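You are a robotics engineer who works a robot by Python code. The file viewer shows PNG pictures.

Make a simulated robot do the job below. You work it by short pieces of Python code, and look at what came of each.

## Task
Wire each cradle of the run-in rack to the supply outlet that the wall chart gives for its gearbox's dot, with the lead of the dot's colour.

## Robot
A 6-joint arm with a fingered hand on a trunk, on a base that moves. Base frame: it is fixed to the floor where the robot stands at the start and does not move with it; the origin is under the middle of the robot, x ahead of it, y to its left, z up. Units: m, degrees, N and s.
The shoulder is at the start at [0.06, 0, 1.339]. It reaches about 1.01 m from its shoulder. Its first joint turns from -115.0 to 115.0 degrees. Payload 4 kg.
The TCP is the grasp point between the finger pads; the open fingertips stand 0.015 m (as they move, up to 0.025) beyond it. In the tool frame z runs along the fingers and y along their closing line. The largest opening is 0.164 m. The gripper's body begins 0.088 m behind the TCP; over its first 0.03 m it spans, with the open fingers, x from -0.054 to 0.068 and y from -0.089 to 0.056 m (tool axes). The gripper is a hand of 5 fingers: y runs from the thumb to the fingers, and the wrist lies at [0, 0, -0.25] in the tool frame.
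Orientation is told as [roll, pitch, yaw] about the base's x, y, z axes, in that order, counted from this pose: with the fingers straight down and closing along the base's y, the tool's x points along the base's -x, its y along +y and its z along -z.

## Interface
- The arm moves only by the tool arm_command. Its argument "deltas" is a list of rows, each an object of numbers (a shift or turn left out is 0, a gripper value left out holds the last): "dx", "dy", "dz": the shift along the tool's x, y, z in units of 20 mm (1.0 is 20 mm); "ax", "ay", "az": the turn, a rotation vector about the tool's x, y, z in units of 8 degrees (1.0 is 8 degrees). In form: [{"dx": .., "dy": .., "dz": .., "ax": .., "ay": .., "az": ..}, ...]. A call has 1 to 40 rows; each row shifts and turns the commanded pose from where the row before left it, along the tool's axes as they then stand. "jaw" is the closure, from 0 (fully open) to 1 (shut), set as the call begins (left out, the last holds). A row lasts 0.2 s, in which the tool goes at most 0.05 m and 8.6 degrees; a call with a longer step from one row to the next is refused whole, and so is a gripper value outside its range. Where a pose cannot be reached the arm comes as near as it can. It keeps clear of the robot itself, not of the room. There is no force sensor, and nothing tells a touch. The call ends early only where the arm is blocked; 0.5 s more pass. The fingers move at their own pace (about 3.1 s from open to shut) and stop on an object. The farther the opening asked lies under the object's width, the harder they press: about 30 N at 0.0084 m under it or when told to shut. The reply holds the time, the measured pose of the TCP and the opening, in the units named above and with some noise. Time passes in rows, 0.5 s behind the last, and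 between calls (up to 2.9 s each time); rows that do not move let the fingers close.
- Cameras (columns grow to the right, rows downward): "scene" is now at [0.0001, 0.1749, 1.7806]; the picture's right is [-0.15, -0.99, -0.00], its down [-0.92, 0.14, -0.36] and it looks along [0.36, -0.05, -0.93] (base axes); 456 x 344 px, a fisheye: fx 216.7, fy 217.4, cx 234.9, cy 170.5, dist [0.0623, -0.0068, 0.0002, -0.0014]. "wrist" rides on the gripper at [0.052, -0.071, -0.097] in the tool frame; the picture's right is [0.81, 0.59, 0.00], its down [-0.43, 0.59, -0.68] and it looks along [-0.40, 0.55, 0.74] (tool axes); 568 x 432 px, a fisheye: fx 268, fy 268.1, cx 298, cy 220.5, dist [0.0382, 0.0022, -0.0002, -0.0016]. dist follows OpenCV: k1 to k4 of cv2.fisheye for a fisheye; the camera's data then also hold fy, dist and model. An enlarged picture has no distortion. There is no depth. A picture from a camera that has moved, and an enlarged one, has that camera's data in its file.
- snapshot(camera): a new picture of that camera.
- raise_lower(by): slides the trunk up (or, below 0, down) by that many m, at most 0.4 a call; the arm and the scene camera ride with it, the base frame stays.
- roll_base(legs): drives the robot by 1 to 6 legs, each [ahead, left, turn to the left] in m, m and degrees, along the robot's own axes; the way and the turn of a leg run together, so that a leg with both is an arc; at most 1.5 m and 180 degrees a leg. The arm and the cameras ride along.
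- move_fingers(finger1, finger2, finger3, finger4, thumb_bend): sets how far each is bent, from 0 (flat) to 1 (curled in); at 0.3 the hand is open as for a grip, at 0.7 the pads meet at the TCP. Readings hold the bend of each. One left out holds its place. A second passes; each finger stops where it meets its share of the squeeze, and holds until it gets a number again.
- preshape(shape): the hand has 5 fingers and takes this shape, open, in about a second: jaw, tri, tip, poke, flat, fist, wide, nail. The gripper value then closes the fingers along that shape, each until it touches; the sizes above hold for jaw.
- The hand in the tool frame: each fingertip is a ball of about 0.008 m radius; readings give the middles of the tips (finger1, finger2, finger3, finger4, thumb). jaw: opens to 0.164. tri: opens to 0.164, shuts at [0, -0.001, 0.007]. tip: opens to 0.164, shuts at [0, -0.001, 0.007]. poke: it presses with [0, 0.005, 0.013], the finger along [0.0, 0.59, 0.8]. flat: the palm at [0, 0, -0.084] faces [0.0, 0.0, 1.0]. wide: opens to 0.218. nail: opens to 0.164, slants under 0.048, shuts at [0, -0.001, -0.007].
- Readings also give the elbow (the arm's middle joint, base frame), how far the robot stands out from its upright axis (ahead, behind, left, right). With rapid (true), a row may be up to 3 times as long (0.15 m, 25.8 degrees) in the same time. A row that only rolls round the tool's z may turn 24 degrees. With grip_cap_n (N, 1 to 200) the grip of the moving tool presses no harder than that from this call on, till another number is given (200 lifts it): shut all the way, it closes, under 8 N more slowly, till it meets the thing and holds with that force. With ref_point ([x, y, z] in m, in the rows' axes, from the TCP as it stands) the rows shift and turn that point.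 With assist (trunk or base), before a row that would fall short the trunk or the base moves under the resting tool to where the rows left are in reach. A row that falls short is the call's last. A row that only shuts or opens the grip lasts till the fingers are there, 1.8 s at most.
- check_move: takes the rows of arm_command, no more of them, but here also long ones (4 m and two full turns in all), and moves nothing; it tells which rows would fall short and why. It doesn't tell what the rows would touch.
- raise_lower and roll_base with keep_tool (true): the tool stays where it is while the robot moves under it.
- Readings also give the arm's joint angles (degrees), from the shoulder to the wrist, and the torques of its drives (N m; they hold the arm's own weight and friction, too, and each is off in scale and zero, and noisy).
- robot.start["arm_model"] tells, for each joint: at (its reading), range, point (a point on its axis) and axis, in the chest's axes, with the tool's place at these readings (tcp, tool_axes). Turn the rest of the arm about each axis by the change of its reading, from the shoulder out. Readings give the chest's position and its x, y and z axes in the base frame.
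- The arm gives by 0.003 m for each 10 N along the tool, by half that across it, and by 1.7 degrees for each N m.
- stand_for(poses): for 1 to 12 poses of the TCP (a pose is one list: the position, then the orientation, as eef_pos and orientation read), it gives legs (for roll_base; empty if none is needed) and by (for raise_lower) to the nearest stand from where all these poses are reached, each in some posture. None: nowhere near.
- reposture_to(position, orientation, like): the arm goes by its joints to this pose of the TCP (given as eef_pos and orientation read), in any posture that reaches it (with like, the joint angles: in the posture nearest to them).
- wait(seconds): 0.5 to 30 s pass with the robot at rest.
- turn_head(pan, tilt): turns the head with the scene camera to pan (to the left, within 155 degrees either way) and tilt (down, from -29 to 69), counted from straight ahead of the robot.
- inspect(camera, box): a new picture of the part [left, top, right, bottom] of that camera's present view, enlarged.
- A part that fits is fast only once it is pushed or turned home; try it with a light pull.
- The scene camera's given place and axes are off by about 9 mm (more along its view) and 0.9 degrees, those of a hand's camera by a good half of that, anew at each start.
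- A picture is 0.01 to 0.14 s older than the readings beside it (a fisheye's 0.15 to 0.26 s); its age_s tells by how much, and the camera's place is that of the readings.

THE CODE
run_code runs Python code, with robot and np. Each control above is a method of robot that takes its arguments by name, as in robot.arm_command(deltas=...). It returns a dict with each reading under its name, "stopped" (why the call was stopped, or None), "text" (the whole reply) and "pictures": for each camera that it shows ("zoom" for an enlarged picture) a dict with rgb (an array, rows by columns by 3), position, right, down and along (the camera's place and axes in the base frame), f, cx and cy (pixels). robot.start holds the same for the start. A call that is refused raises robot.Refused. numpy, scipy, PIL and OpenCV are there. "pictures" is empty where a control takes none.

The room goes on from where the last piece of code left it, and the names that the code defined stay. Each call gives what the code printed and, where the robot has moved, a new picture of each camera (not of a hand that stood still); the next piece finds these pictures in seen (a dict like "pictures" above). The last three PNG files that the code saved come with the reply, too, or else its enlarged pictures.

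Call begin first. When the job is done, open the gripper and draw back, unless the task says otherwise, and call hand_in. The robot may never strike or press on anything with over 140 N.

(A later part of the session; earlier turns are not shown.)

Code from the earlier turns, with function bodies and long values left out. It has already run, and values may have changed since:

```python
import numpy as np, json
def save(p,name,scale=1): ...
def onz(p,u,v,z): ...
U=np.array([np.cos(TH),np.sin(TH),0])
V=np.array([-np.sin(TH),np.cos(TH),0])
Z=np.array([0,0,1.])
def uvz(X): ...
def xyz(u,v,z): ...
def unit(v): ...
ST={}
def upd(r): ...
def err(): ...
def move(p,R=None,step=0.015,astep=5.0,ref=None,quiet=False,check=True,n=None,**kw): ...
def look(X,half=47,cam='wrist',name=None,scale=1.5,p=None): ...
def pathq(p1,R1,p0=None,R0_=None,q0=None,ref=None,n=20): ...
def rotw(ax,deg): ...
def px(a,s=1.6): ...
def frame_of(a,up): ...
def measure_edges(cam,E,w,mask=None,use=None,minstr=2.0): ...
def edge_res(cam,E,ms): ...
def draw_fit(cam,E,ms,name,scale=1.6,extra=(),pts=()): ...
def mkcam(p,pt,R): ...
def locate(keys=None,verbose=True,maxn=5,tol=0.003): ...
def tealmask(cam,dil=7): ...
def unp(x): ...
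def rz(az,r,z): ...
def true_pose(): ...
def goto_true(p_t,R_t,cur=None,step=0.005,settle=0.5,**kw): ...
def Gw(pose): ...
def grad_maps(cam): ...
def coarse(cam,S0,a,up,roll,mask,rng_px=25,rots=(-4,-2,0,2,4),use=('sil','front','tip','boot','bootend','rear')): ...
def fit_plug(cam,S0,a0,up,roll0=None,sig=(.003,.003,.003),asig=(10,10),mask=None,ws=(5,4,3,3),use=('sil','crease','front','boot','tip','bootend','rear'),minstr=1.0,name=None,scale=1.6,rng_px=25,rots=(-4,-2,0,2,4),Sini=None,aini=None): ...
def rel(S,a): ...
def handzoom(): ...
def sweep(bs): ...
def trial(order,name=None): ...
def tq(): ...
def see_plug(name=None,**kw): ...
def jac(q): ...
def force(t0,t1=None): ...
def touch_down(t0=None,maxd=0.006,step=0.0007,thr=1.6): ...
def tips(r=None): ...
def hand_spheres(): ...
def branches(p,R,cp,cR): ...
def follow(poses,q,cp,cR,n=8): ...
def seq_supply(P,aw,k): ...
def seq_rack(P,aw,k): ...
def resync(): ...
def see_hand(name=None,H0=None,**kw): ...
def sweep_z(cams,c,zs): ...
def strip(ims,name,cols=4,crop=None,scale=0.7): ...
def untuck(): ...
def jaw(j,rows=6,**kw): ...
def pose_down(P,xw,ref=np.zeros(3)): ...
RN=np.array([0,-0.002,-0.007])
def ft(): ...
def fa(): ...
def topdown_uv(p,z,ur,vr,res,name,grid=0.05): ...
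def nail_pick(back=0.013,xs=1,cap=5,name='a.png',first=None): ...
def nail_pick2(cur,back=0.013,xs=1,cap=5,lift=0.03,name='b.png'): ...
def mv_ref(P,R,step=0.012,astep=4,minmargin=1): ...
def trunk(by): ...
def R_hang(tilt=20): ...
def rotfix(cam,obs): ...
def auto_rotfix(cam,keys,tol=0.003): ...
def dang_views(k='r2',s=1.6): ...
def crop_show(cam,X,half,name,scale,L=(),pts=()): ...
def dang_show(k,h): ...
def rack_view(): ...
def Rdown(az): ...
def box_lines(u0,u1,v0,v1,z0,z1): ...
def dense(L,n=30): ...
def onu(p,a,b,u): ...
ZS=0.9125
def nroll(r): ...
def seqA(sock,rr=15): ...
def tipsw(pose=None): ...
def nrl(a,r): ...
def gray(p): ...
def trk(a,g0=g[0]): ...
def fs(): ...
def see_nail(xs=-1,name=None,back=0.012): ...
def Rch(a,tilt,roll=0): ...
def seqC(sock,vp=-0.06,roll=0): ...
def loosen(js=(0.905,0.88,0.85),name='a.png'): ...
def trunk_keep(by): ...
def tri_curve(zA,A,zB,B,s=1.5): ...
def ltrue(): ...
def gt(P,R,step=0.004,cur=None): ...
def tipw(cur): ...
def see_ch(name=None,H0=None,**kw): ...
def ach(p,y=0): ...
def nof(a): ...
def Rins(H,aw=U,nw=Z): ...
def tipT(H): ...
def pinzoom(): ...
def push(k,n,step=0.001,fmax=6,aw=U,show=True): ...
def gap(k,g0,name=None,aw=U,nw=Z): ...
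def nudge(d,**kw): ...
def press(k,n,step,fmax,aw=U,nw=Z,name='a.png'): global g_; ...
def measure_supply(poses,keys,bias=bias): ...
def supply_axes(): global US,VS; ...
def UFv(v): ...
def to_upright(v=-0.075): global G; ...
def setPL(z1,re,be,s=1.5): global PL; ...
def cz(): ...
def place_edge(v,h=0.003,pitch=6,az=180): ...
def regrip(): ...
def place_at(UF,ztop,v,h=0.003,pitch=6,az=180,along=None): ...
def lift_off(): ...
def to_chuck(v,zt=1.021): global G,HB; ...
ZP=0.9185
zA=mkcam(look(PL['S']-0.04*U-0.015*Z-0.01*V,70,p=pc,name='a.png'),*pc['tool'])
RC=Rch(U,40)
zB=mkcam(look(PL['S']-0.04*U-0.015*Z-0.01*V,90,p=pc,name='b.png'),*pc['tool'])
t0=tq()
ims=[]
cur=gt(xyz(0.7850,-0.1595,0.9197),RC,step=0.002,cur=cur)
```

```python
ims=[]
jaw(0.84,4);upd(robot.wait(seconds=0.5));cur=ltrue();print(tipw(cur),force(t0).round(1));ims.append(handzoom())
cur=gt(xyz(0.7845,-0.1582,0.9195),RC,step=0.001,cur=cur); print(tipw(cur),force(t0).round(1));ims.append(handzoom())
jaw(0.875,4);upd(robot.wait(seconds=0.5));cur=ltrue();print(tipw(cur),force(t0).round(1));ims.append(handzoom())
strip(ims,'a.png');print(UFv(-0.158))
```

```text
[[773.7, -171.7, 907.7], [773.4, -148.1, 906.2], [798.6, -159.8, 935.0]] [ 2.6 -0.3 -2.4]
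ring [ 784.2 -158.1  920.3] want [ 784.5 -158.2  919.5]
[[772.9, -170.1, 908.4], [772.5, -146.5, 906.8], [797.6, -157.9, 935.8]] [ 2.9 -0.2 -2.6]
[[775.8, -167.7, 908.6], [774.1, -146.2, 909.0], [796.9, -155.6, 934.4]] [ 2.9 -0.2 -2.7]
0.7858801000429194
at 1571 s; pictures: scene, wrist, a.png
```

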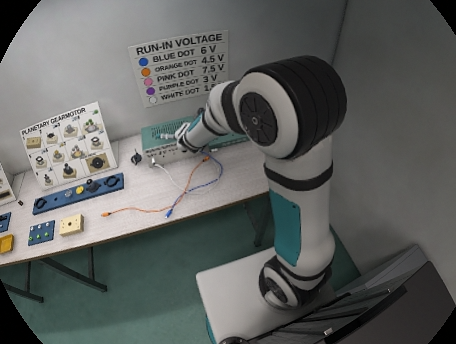

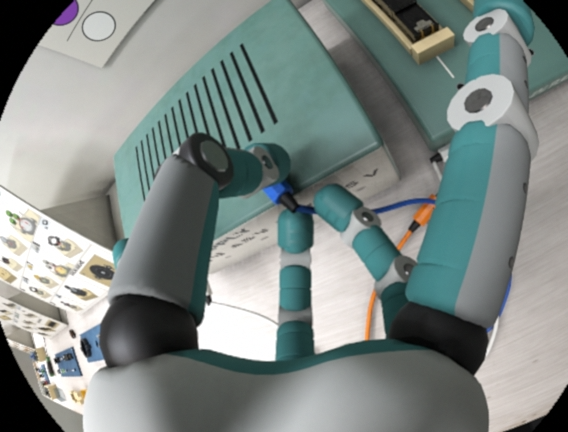

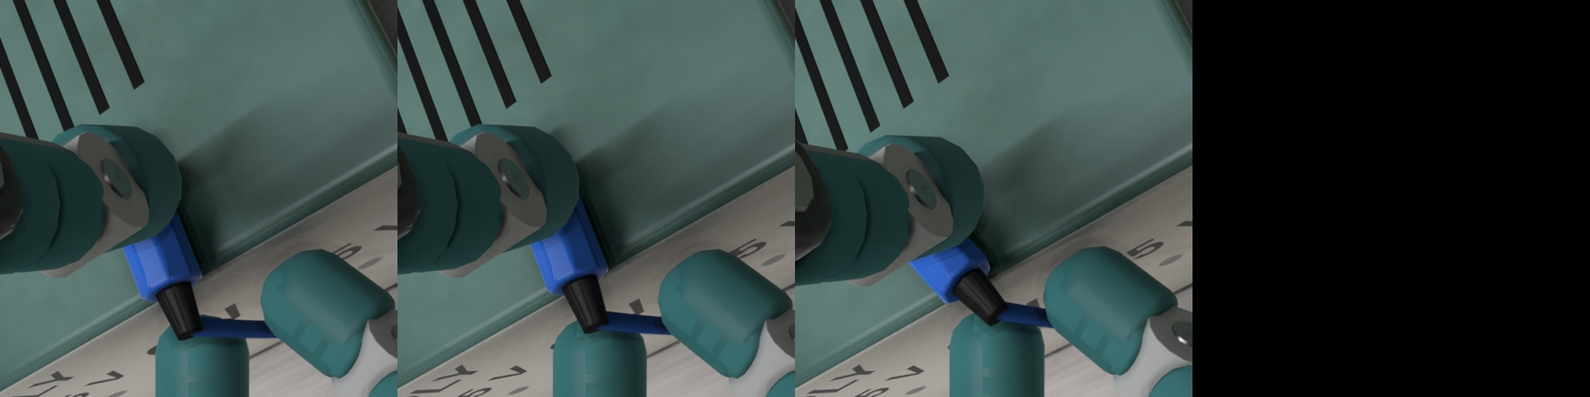

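```python
pc=locate(); z=mkcam(look(xyz(0.787,-0.157,0.918),45,p=pc,name='a.png'),*pc['tool'])
print(tipw(pc['tool']), uvz(Gw(pc['tool'])), uvz(Gw(true_pose())))
```

```text
locate [] corr mm [0. 0. 0.] deg [0. 0. 0.] res None
[[775.8, -167.7, 908.6], [774.1, -146.2, 909.0], [796.9, -155.6, 934.4]] [ 0.7849 -0.1567  0.92  ] [ 0.7849 -0.1567  0.92  ]
at 1571 s; pictures: a.png
```

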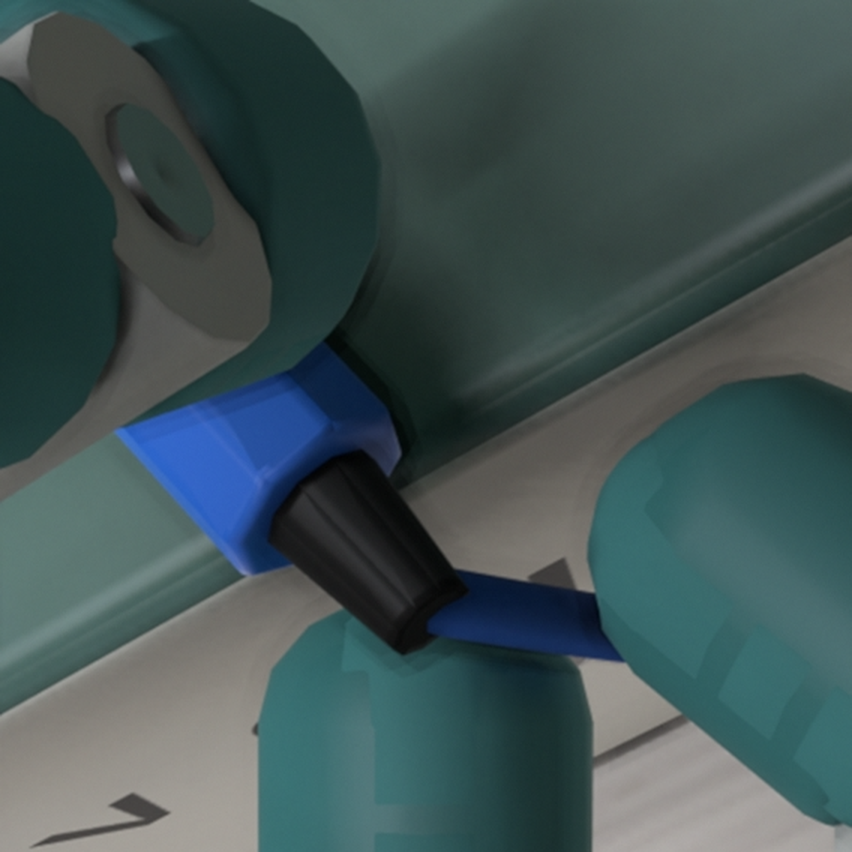

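```python
dv=-0.0014*V-0.0003*U
for q_ in [(315,497),(435,620),(120,430),(245,574),(328,342),(400,440)]:
    print(q_,(uvz(onz(z,*px(q_,1.5),0.9185)+dv)*1000).round(1))
Re=onz(z,*px((315,497),1.5),ZP);Be=onz(z,*px((435,620),1.5),ZP);a_=unit(Re-Be)
F=fit_plug(z,Re+0.026*a_,a_,Z,None,name='a.png',sig=(.002,.0005,.002),asig=(3,8),rng_px=15,use=('sil','crease','boot','bootend','rear'))
print(uvz(F['S']+dv),uvz(F['a']),uvz(F['S']+dv-0.026*F['a']),F['score'],F['n'])
```

```text
(315, 497) [ 786.6 -150.4  918.5]
(435, 620) [ 776.7 -154.4  918.5]
(120, 430) [ 796.6 -140.1  918.5]
(245, 574) [ 784.7 -144.3  918.5]
(328, 342) [ 794.4 -154.9  918.5]
(400, 440) [ 787.  -156.7  918.5]
[ 0.81   -0.1419  0.9188] [ 0.9339  0.3567 -0.0226] [ 0.7857 -0.1512  0.9194] 26.3 45
at 1571 s; pictures: a.png
```

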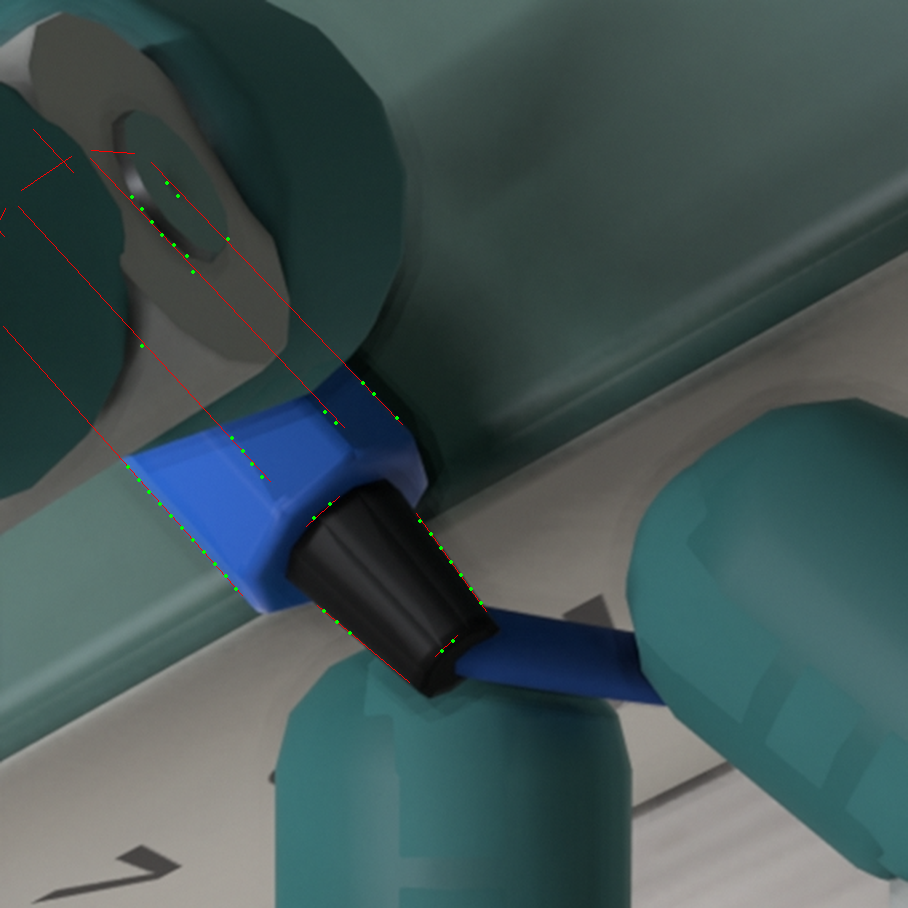

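```python
ims=[]
for j in (0.84,0.78,0.70):
    jaw(j,4);upd(robot.wait(seconds=1));ims.append(handzoom())
cur=ltrue();print(tipw(cur))
strip(ims,'a.png')
```

```text
[[768.5, -176.0, 899.5], [768.0, -137.6, 899.7], [805.3, -155.8, 944.7]]
at 1578 s; pictures: scene, wrist, a.png
```

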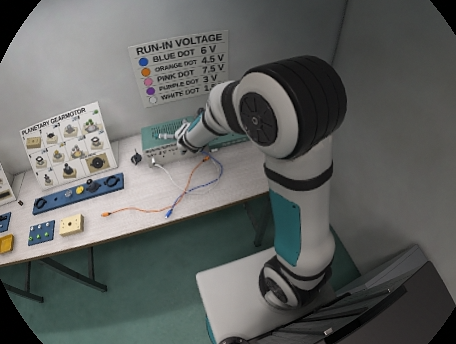

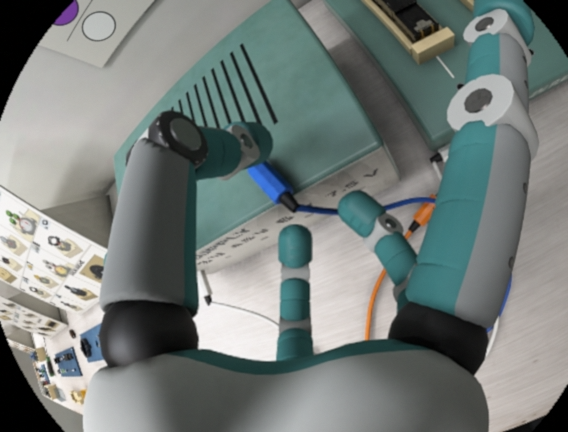

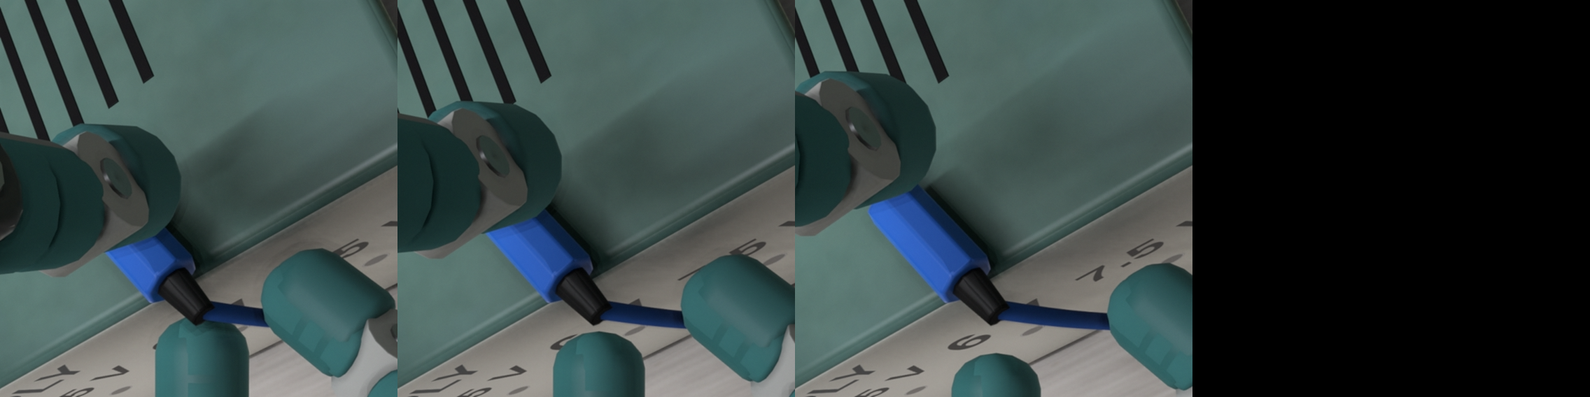

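```python
jaw(0.66,3)
move(ST['cp_']-0.025*U-0.002*V,step=0.005,quiet=True)
move(ST['cp_']-0.015*U+0.03*Z,step=0.008,quiet=True)
to_upright(-0.13)
upd(robot.preshape(shape='nail'));jaw(0.85,14,grip_cap_n=200);G=RN.copy();HB=[240,140,360,260]
PL=dict(S=xyz(0.81,-0.1419,0.9185),a=unit(0.9339*U+0.3567*V),roll=None);ZP=0.9185
cur=nail_pick(back=0.012,xs=-1)
```

```text
G [ 0.7183 -0.1309  0.9993] err mm [-1.7 -0.9 -0.6] deg [-0.03  0.22  0.2 ] q [ -21.6   -0.8    0.   125.2  -50.    19.4 -116.5]
trunk 1.168 [array([-0.9, -1.4, -2. ]), array([-0. ,  0.2,  0.2])] [ -21.5   15.8    0.   130.6 -121.5   17.3  -42.2] [ 0.2997 -0.223   1.4968]
G [ 0.7213 -0.1297  1.0019] err mm [1.3 0.3 1.9] deg [-0.16 -0.16  0.1 ] q [-15.   29.4   0.   95.1  -0.1  55.2 -75.4]
G [ 0.8002 -0.145   0.9562] err mm [1.5 1.1 2.7] deg [-0.5  -0.11 -0.  ] q [-12.1  44.8   0.   78.8  -0.4  56.  -98.9]
plug [ 0.8105 -0.1401  0.9185] [ 0.9358  0.3526 -0.0054] score 46.4 69 [ 0.82  0.7  -1.13] [-0.3  0.3]
at 1600 s; pictures: scene, wrist, a.png
```

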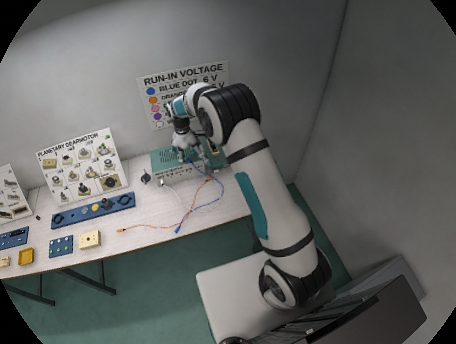

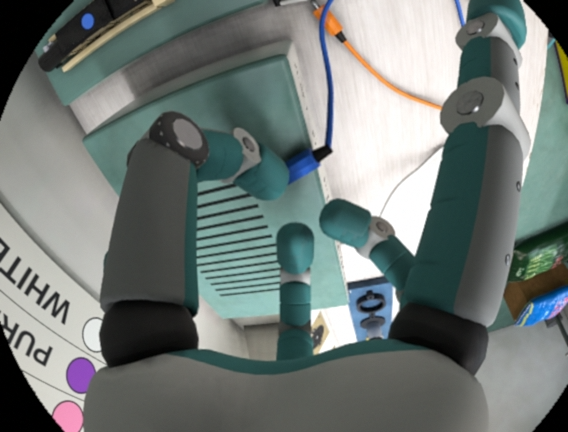

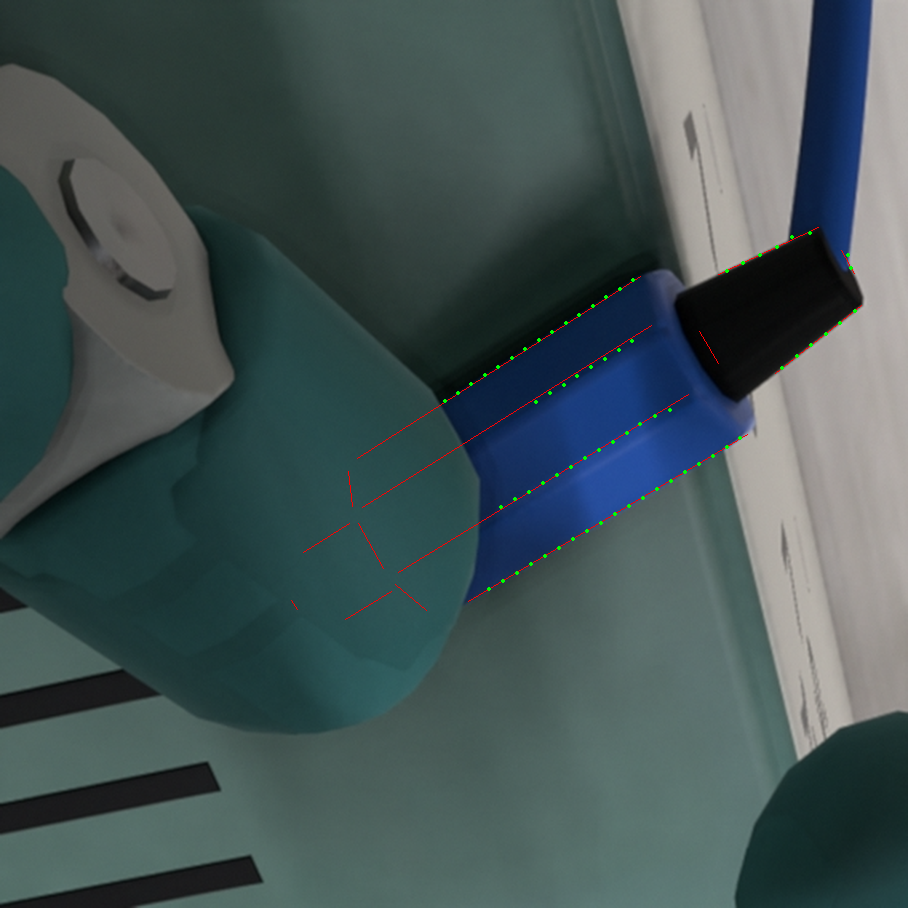

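```python
nail_pick2(cur,back=0.012,xs=-1,lift=0.018)
```

```text
plug [ 0.8112 -0.1403  0.9185] [ 0.9323  0.3617 -0.0075] score 49.0 91 [-0.34  1.61  1.31] [-0.4 -0.6]
G [ 0.7988 -0.146   0.9212] err mm [ 0.8 -1.3  0.4] deg [-0.4  -0.22 -0.2 ] q [-12.1  48.    0.   78.5  -0.2  53.6 -98.9]
1.0 cmd z 0.9198 [ 0.8004 -0.1447  0.9204] [-0.1 -0.   0.5] [-0.09  0.   -0.03]
2.0 cmd z 0.9188 [ 0.7998 -0.1444  0.9205] [0. 0. 0.] [-0.17 -0.01  0.  ]
3.0 cmd z 0.9178 [ 0.8003 -0.1443  0.9202] [-0.2  0.1  1.6] [ 1.27 -0.01 -0.03]
4.0 cmd z 0.9168 [ 0.8006 -0.1447  0.92  ] [-0.6 -0.1  3.2] [ 1.53 -0.04 -0.16]
0.0133 [[7.9, 10.8, -7.2], [-7.9, 11.8, -7.9], [-0.3, -14.0, -7.9]] [1.7 0.4 3.9]
G [ 0.7995 -0.1457  0.9364] err mm [ 1.5 -1.   1.6] deg [-0.1  -0.11 -0.21] q [-12.1  46.7   0.   78.4   0.   55.  -99.1]
0.0118 [[7.9, 10.8, -7.2], [-6.2, 10.5, -7.9], [-0.3, -14.0, -7.9]]
at 1609 s; pictures: scene, wrist, b.png
```

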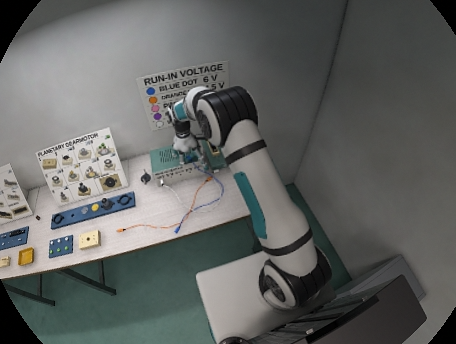

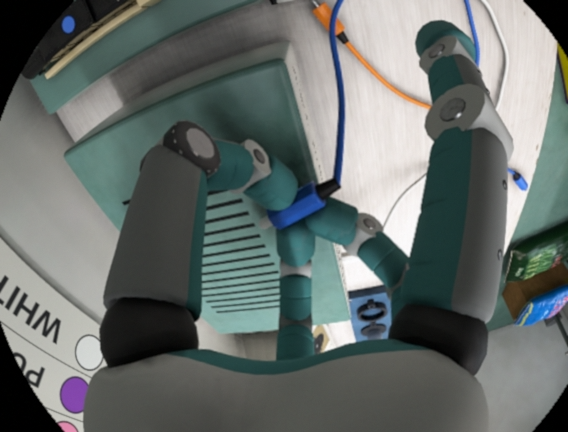

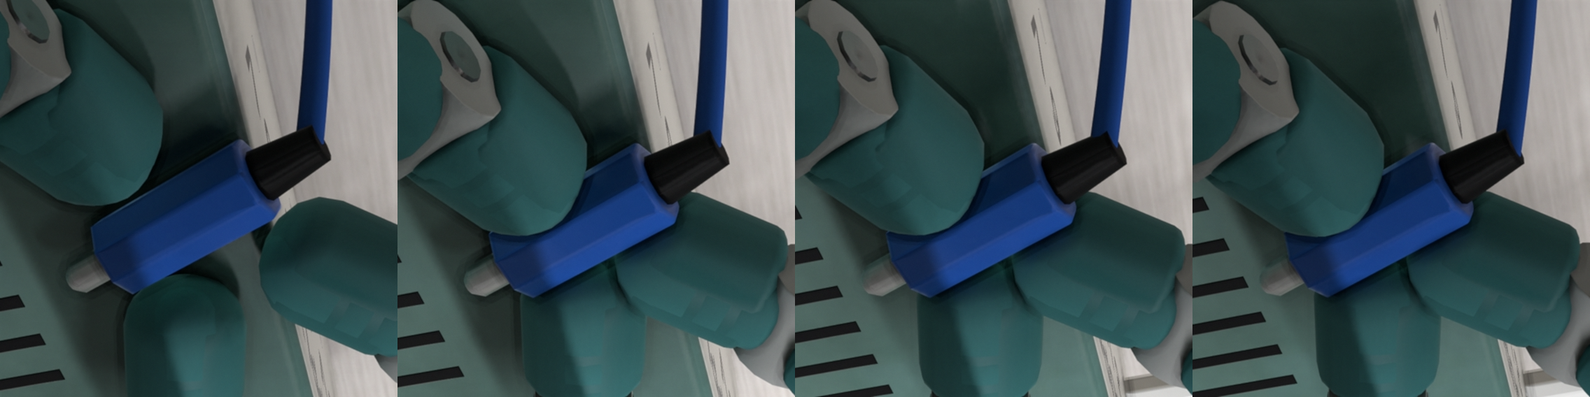

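```python
t0=place_at(UFv(-0.172),ZS,-0.172,h=0.0035)
save(handzoom(),'b.png',1)
loosen(js=(0.91,0.897))
```

```text
G [ 0.7996 -0.171   0.9375] err mm [1.9 1.  1. ] deg [-0.09  0.03 -0.01] q [-10.1  42.3   0.   86.4  -1.4  45.2 -79.4]
in nail S [-11.   -2.1  -6.7] a [-1.     0.001  0.015] score 36.3 66
[ 0.7976 -0.174   0.9266] [-0.1  0.  -0.2]
[ 0.7969 -0.1714  0.9205] [-0.2 -0.2  1. ] [[89, -30, 5], [8, 10, -8], [-8, 10, -8], [-95, -31, 2], [0, -14, -8]]
0.0167
at 1619 s; pictures: scene, wrist, b.png, a.png
```

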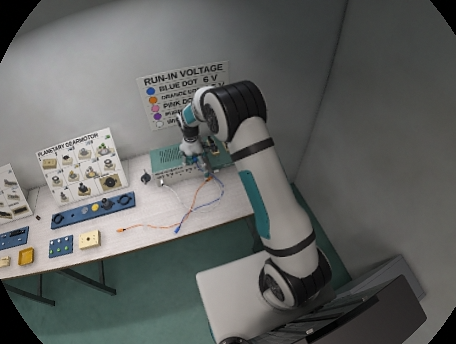

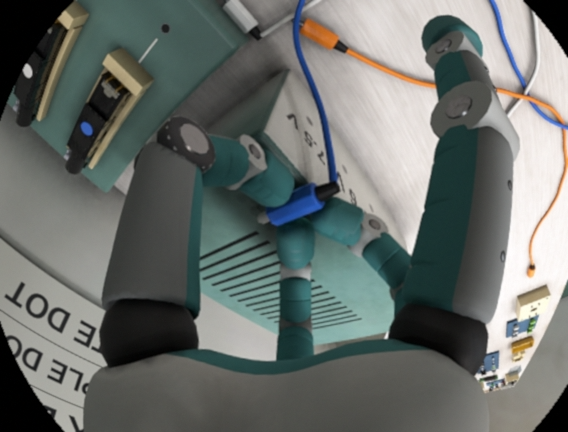

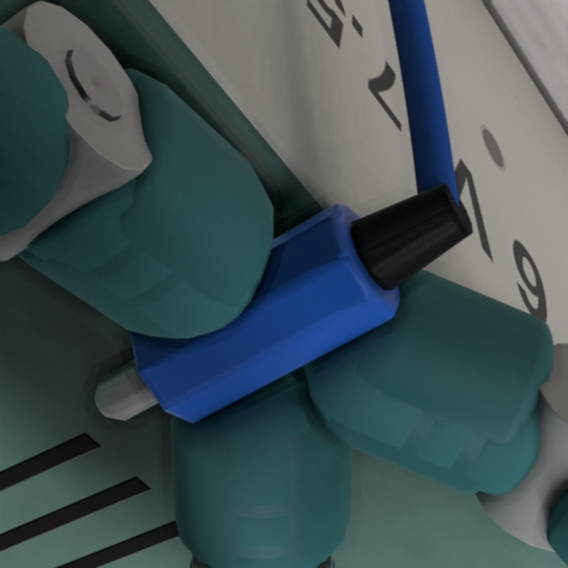

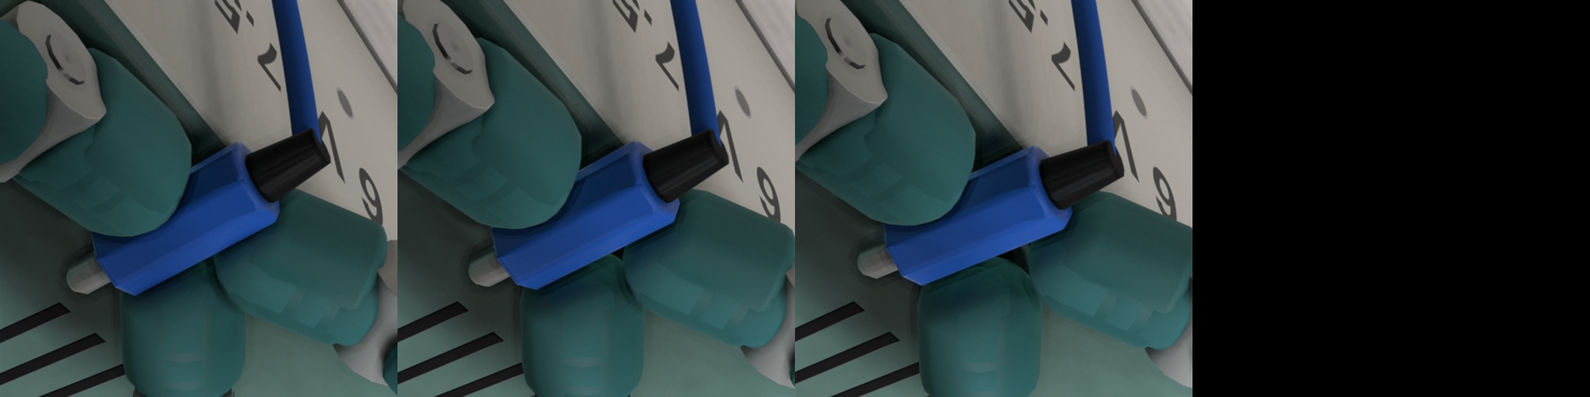

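```python
ims=[]
for j in (0.885,0.87):
    jaw(j,4);upd(robot.wait(seconds=1));ims.append(handzoom())
strip(ims,'a.png')
```

```text
at 1623 s; pictures: scene, wrist, a.png
```

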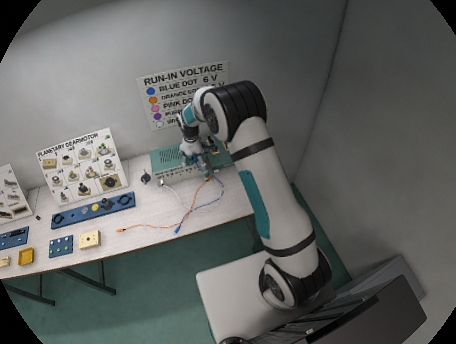

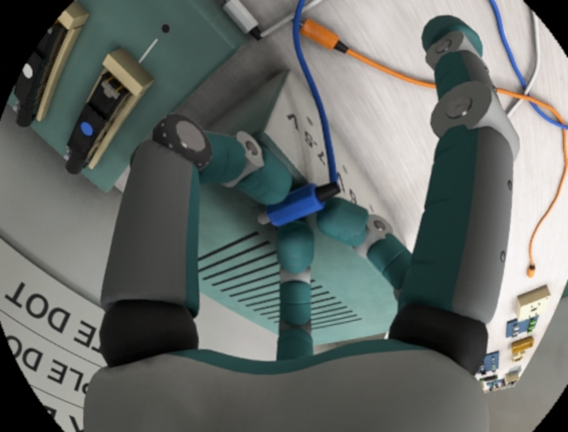

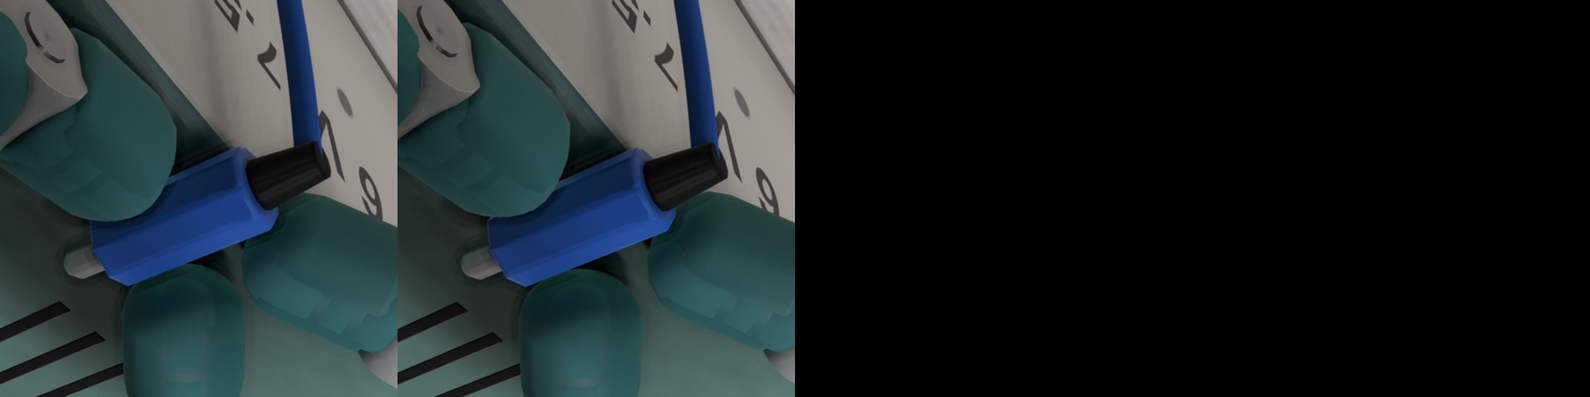

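```python
jaw(0.855,3);lift_off()
PL=dict(S=xyz(0.8085,-0.173,0.9185),a=rotw(Z,-7)@U,roll=None)
cur=see_plug('c.png')
to_chuck(-0.11)
upd(robot.wait(seconds=0.6))
pc=locate(); zA=mkcam(look(PL['S']-0.04*U-0.015*Z-0.01*V,70,p=pc,name='a.png'),*pc['tool'])
RC=Rch(U,40)
mv_ref(xyz(0.735,-0.172,0.96),RC,step=0.01)
upd(robot.wait(seconds=0.6))
pc=locate(); zB=mkcam(look(PL['S']-0.04*U-0.015*Z-0.01*V,90,p=pc,name='b.png'),*pc['tool'])
```

```text
plug [ 0.8095 -0.1714  0.9185] [ 0.9985 -0.0542 -0.0051] score 44.3 54 [ 0.56  0.49 -1.34] [-0.3 -3.9]
G [ 0.7211 -0.11    1.0014] err mm [ 1.1 -0.1  1.4] deg [-0.26 -0.12 -0.2 ] q [-17.1  31.4   0.   94.1  -0.2  54.3 -72.9]
G [ 0.7217 -0.1088  1.0009] err mm [1.7 1.2 0.9] deg [ 0.   0.  -0.2] q [ -24.5   16.8    0.   128.8 -114.9   18.5  -46.1]
trunk 1.023 [array([ 2.6, -1.2,  3. ]), array([-0.2, -0.2, -0.2])] [ -24.5    0.5    0.   123.4  -53.2   21.5 -111.1] [ 0.2116 -0.2569  1.3769]
locate ['s2', 's3', 's4', 'r1'] corr mm [ 0.27 -0.99  0.33] deg [ 0.01  -0.007  0.   ] res 1.1
G [ 0.7347 -0.1724  0.9586] err mm [-0.2 -0.4 -1.4] deg [0.29 0.22 0.  ] q [-15.7   2.5   0.  130.7 -99.6  11.7 -69.9]
locate ['s2', 's3', 's4', 'r1'] corr mm [-0.42 -1.42  0.24] deg [-0.006 -0.     0.027] res 1.4
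at 1646 s; pictures: scene, wrist, c.png, a.png, b.png
```

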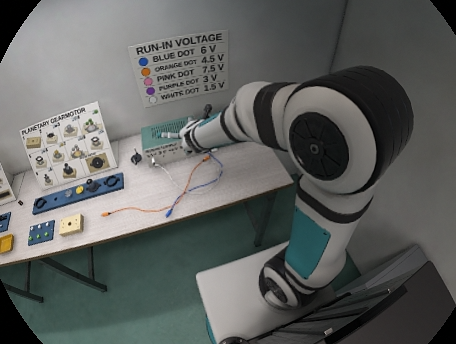

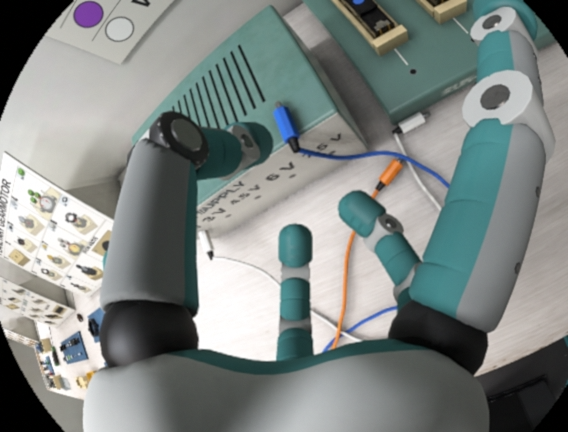

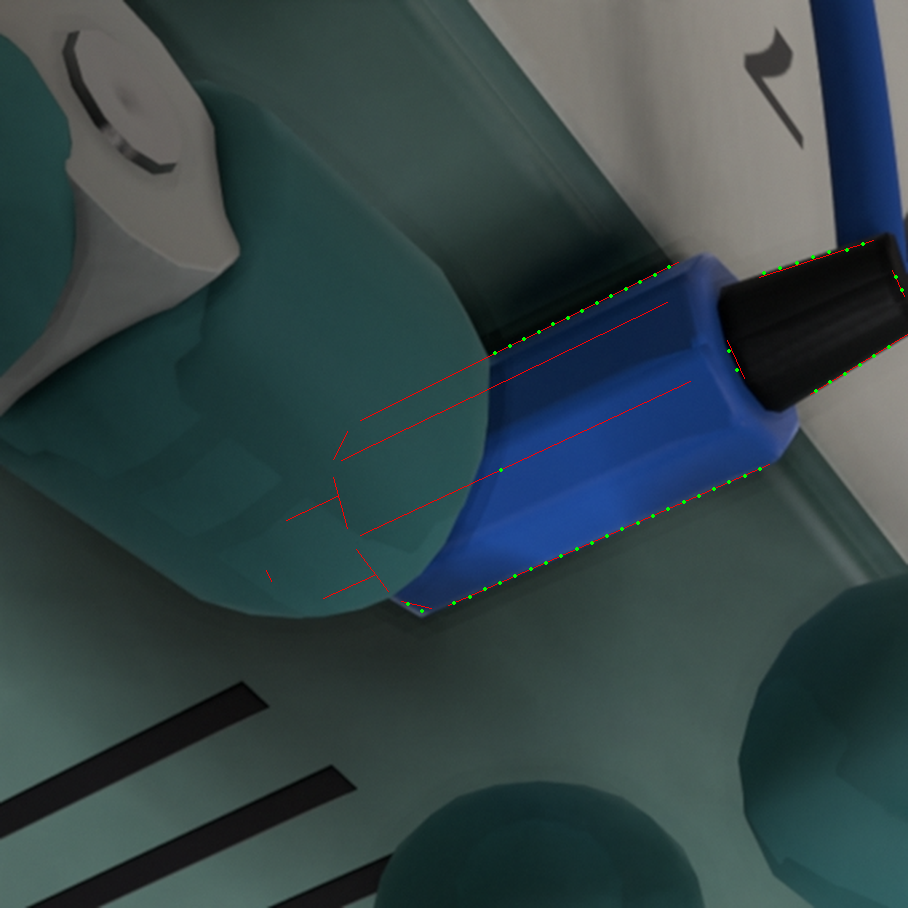

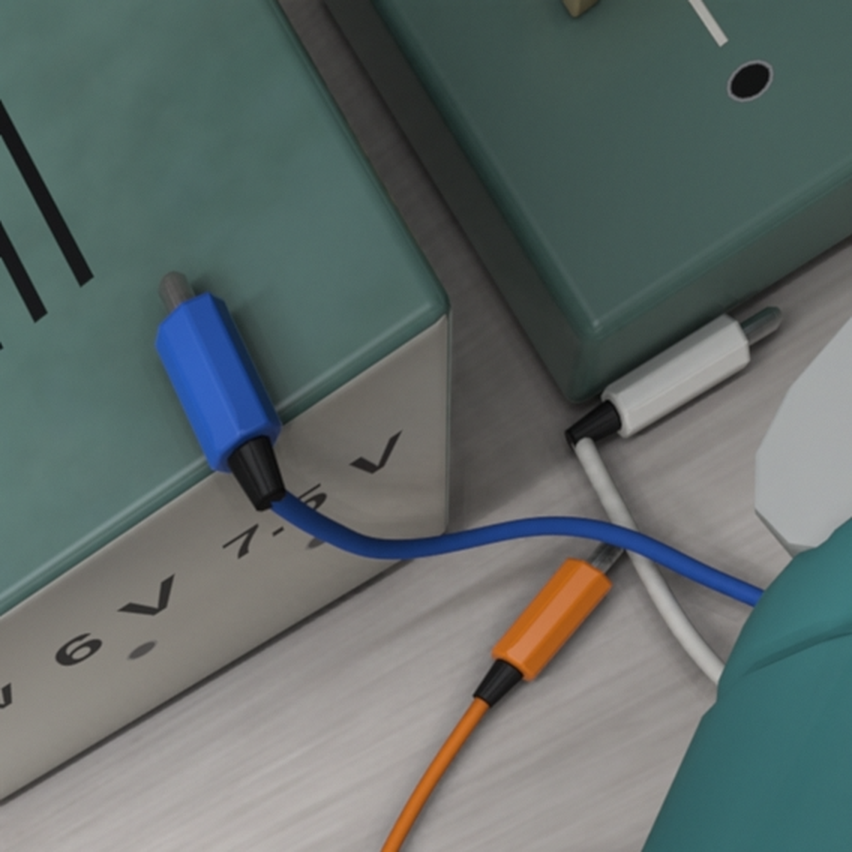

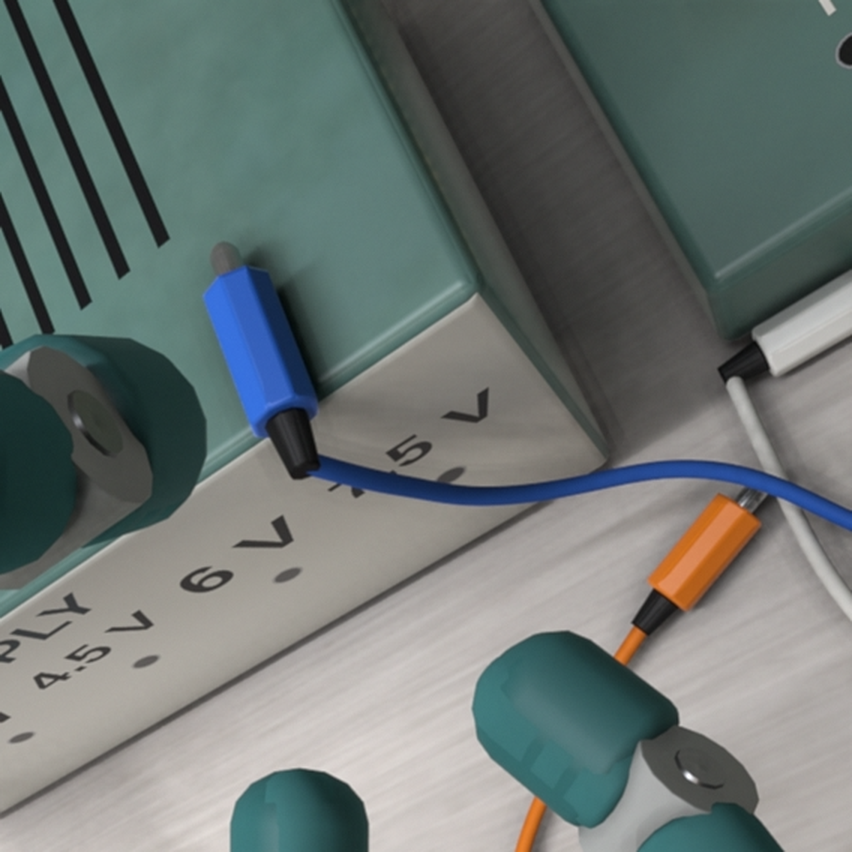

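```python
cord=tri_curve(zA,[(275,497),(295,513),(320,530),(360,545),(410,549),(480,536),(560,526)],zB,[(308,464),(360,478),(420,490),(480,496),(540,492),(600,479),(680,469),(740,476),(800,497),(850,519)])
PL['roll']=None
pc=locate();z=mkcam(look(PL['S']-0.01*U,40,p=pc),*pc['tool'])
F=fit_plug(z,PL['S'],PL['a'],Z,None,name='a.png',sig=(.002,.0003,.002),asig=(1,5),rng_px=30)
print(uvz(F['S']),uvz(F['a']),'rear',uvz(F['S']-0.0259*F['a']),'bootend',uvz(F['S']-0.0358*F['a']),F['score'],F['n'])
```

```text
(275, 497) [315. 466.] [ 774.3 -171.3  916. ] 0.0
(295, 513) [353. 476.] [ 774.1 -173.5  905.1] 0.01
(320, 530) [399. 486.] [ 774.1 -176.8  890.4] 0.01
(360, 545) [460. 494.] [ 773.2 -183.2  872.7] 0.02
(410, 549) [527. 493.] [ 772.5 -192.8  854.6] 0.01
(480, 536) [608. 478.] [ 771.3 -207.6  839.7] 0.01
(560, 526) [688. 470.] [ 765.7 -222.6  833.3] 0.03
locate ['s2', 's3', 's4', 'r1'] corr mm [-0.42 -1.43  0.24] deg [-0.005  0.     0.028] res 1.5
[ 0.8092 -0.1722  0.9185] [ 0.9984 -0.0561 -0.0007] rear [ 0.7833 -0.1708  0.9185] bootend [ 0.7734 -0.1702  0.9185] 50.7 95
at 1646 s; pictures: a.png
```

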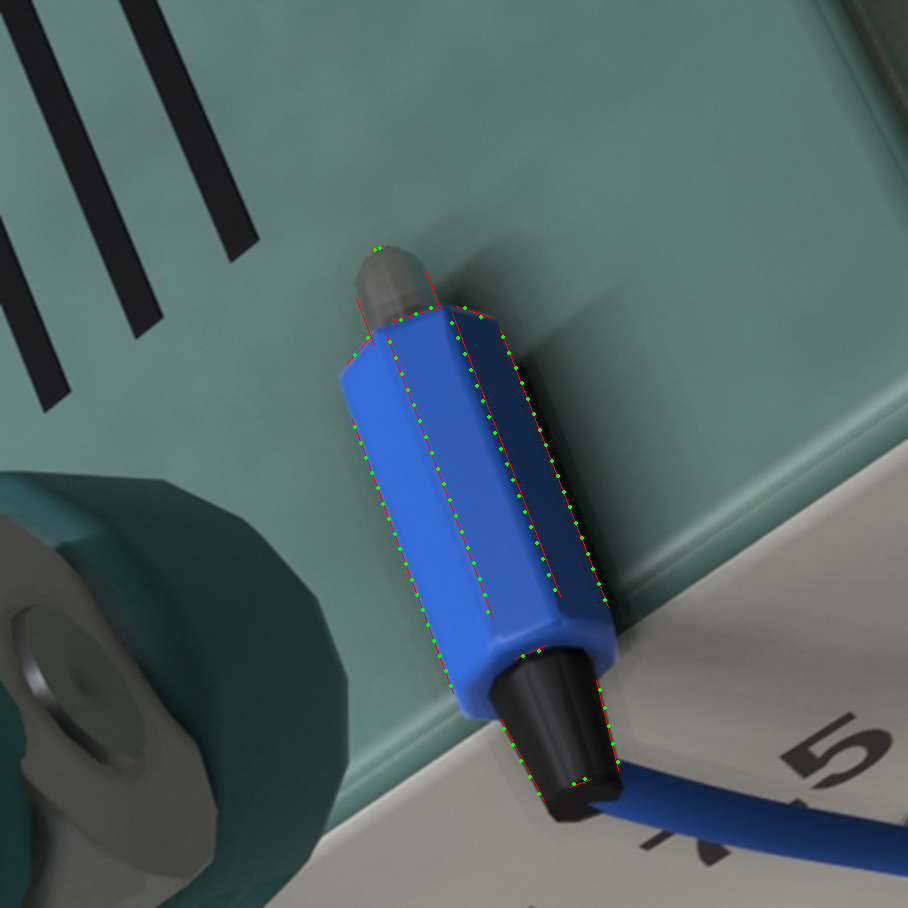

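```python
aP=unit([F['a'][0],F['a'][1],0]);RC=rotw(aP,-8)@Rch(aP,40)
Pr=F['S']-0.0252*aP+0.001*Z-0.0006*V
print(uvz(Pr),pathq(Pr-RC@G,RC,ref=G))
jaw(0.66,4,grip_cap_n=200)
mv_ref(Pr-0.04*aP+0.02*Z,RC,step=0.008)
cur=gt(Pr-0.028*aP+0.001*Z,RC,step=0.006); print(tipw(cur),ST['q'])
ims=[handzoom()]
t0=tq()
cur=gt(Pr-0.010*aP+0.0005*Z,RC,step=0.004,cur=cur); print(tipw(cur),force(t0).round(1))
ims.append(handzoom())
print([(uvz(cur[0]+cur[1]@np.array(f))*1000).round(1) for f in ST['r']['fingertips']])
strip(ims,'a.png')
```

```text
[ 0.784  -0.1714  0.9195] {'q': array([ -18.2413,   15.1678,    0.    ,  121.9845, -100.8221,   21.383 ,  -70.2309]), 'margin': np.float64(16.577562692863864), 'j6': np.float64(12.250581350314432), 'jump': np.float64(0.6403958328936534)}
G [ 0.7415 -0.1682  0.9378] err mm [-2.6  1.  -1.6] deg [-0.05  0.13  0.2 ] q [-20.6   8.2   0.  128.  -96.2  22.9 -73.5]
ring [ 757.1 -169.6  920.1] want [ 756.1 -169.8  920.5]
[[737.8, -192.5, 900.9], [738.9, -151.5, 895.8], [780.5, -167.2, 947.6]] [ -19.9   12.2    0.   126.1 -101.6   22.6  -68.3]
ring [ 773.5 -170.7  920.1] want [ 774.  -170.9  920. ]
[[754.1, -193.4, 900.9], [755.5, -152.5, 895.8], [797.0, -168.4, 947.6]] [-0.7 -0.5  0.4]
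[array([ 776.5, -276.6,  975. ]), array([ 754.1, -193.4,  900.9]), array([ 755.5, -152.5,  895.8]), array([790.7, -53.3, 943.5]), array([ 797. , -168.4,  947.6])]
at 1652 s; pictures: scene, wrist, a.png
```

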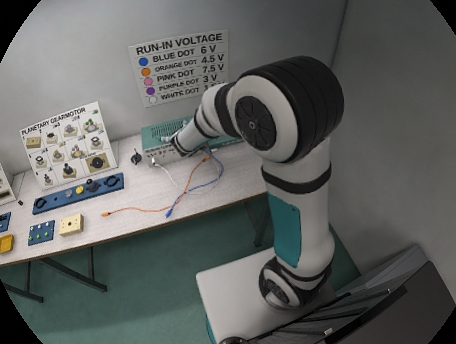

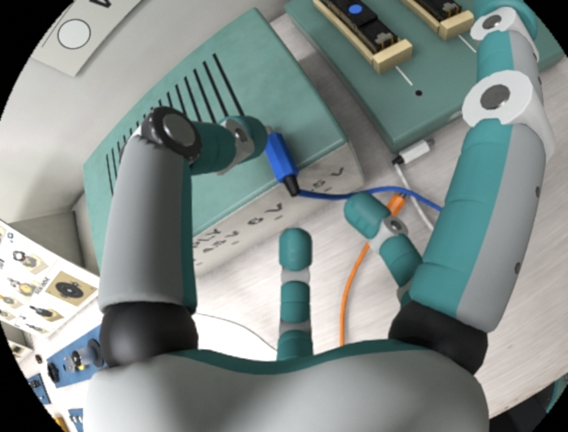

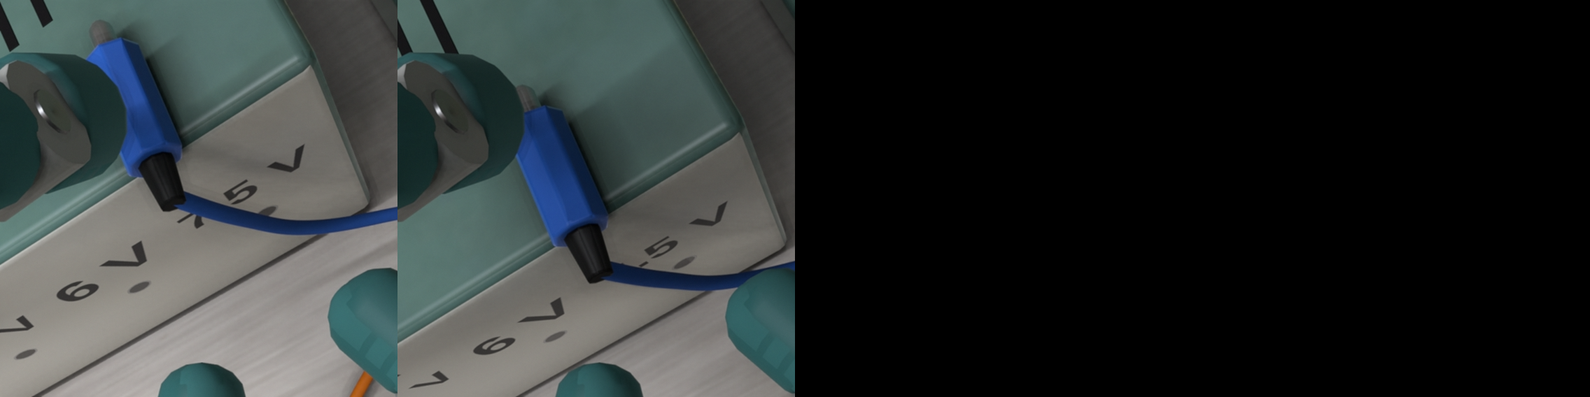

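```python
ims=[]
cur=gt(Pr,RC,step=0.003,cur=cur); print(tipw(cur),force(t0).round(1));ims.append(handzoom())
jaw(0.78,4);upd(robot.wait(seconds=0.5));pc=locate();cur=pc['tool'];print(tipw(cur),force(t0).round(1));ims.append(handzoom())
cur=gt(Pr,RC,step=0.002,cur=cur); print(tipw(cur),force(t0).round(1))
jaw(0.84,4);upd(robot.wait(seconds=0.5));pc=locate();cur=pc['tool'];print(tipw(cur),force(t0).round(1),uvz(Gw(cur)));ims.append(handzoom())
strip(ims,'a.png')
```

```text
ring [ 785.2 -171.8  919.1] want [ 784.  -171.4  919.5]
[[765.9, -194.5, 899.8], [767.1, -153.4, 895.0], [808.6, -169.5, 946.6]] [ 2.2 -0.4 -1.8]
locate ['r1'] corr mm [ 0.03 -1.02  0.43] deg [-0.018  0.003 -0.005] res 0.2
[[771.1, -189.1, 905.3], [772.5, -159.1, 900.8], [802.7, -170.4, 939.2]] [ 1.4 -0.5 -1.3]
ring [ 783.9 -171.2  919.8] want [ 784.  -171.4  919.5]
[[769.9, -188.7, 906.0], [771.3, -158.7, 901.4], [801.3, -169.7, 940.0]] [ 1.3 -0.3 -1.2]
locate ['s3', 'r1'] corr mm [-0.08 -0.71 -0.42] deg [-0.019  0.004  0.025] res 0.4
[[771.5, -183.7, 909.3], [774.1, -159.3, 905.4], [797.5, -170.0, 935.5]] [ 1.6 -0.4 -1.5] [ 0.7839 -0.1712  0.9198]
at 1659 s; pictures: scene, wrist, a.png
```

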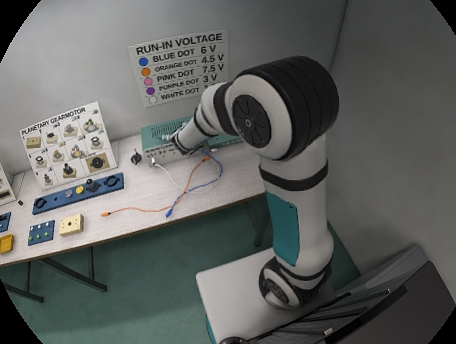

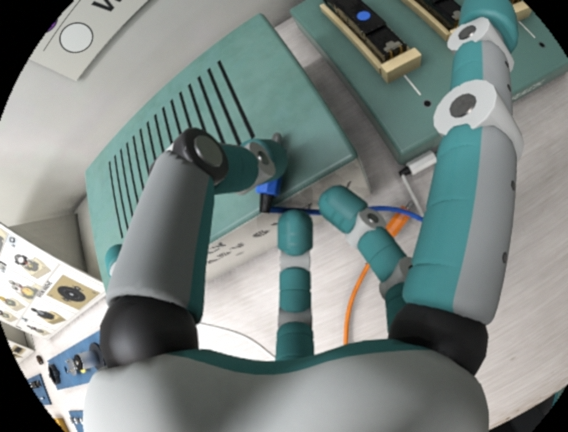

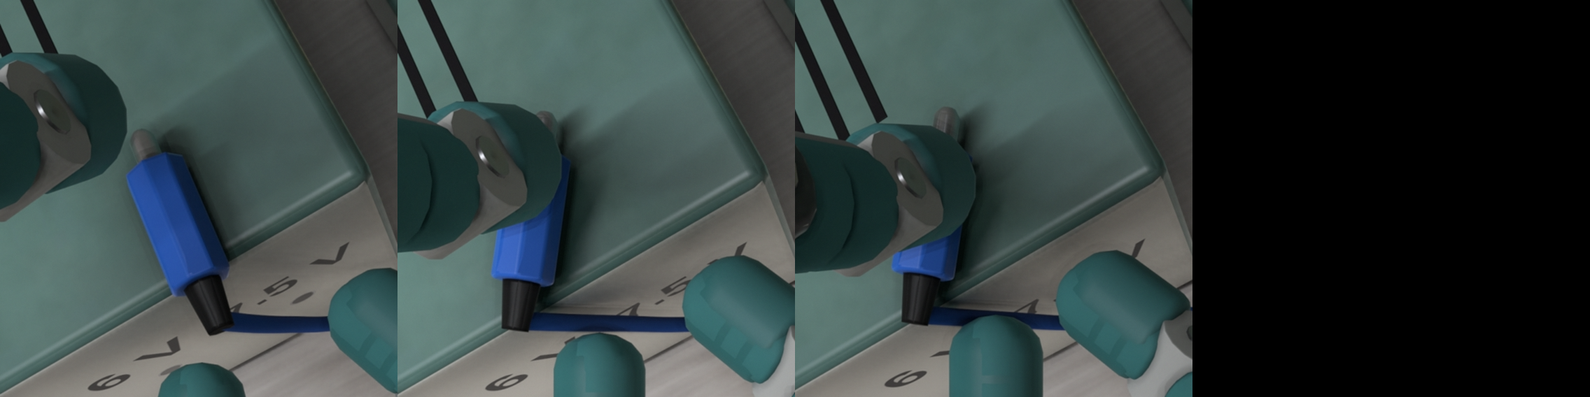

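```python
ims=[handzoom()]
for i in range(3):
    move(ST['cp_']-0.007*U+0.001*Z,step=0.004,quiet=True);ims.append(handzoom())
strip(ims,'a.png')
jaw(0.66,4)
move(ST['cp_']-0.02*U+0.02*Z,step=0.006,quiet=True);upd(robot.wait(seconds=0.5))
pc=locate();z=mkcam(look(xyz(0.785,-0.165,0.91),70,p=pc,name='b.png'),*pc['tool'])
```

```text
locate ['s2', 's3', 's4', 's5', 'r1'] corr mm [-0.76 -0.76 -0.54] deg [0.002 0.    0.123] res 1.3
at 1665 s; pictures: scene, wrist, a.png, b.png
```

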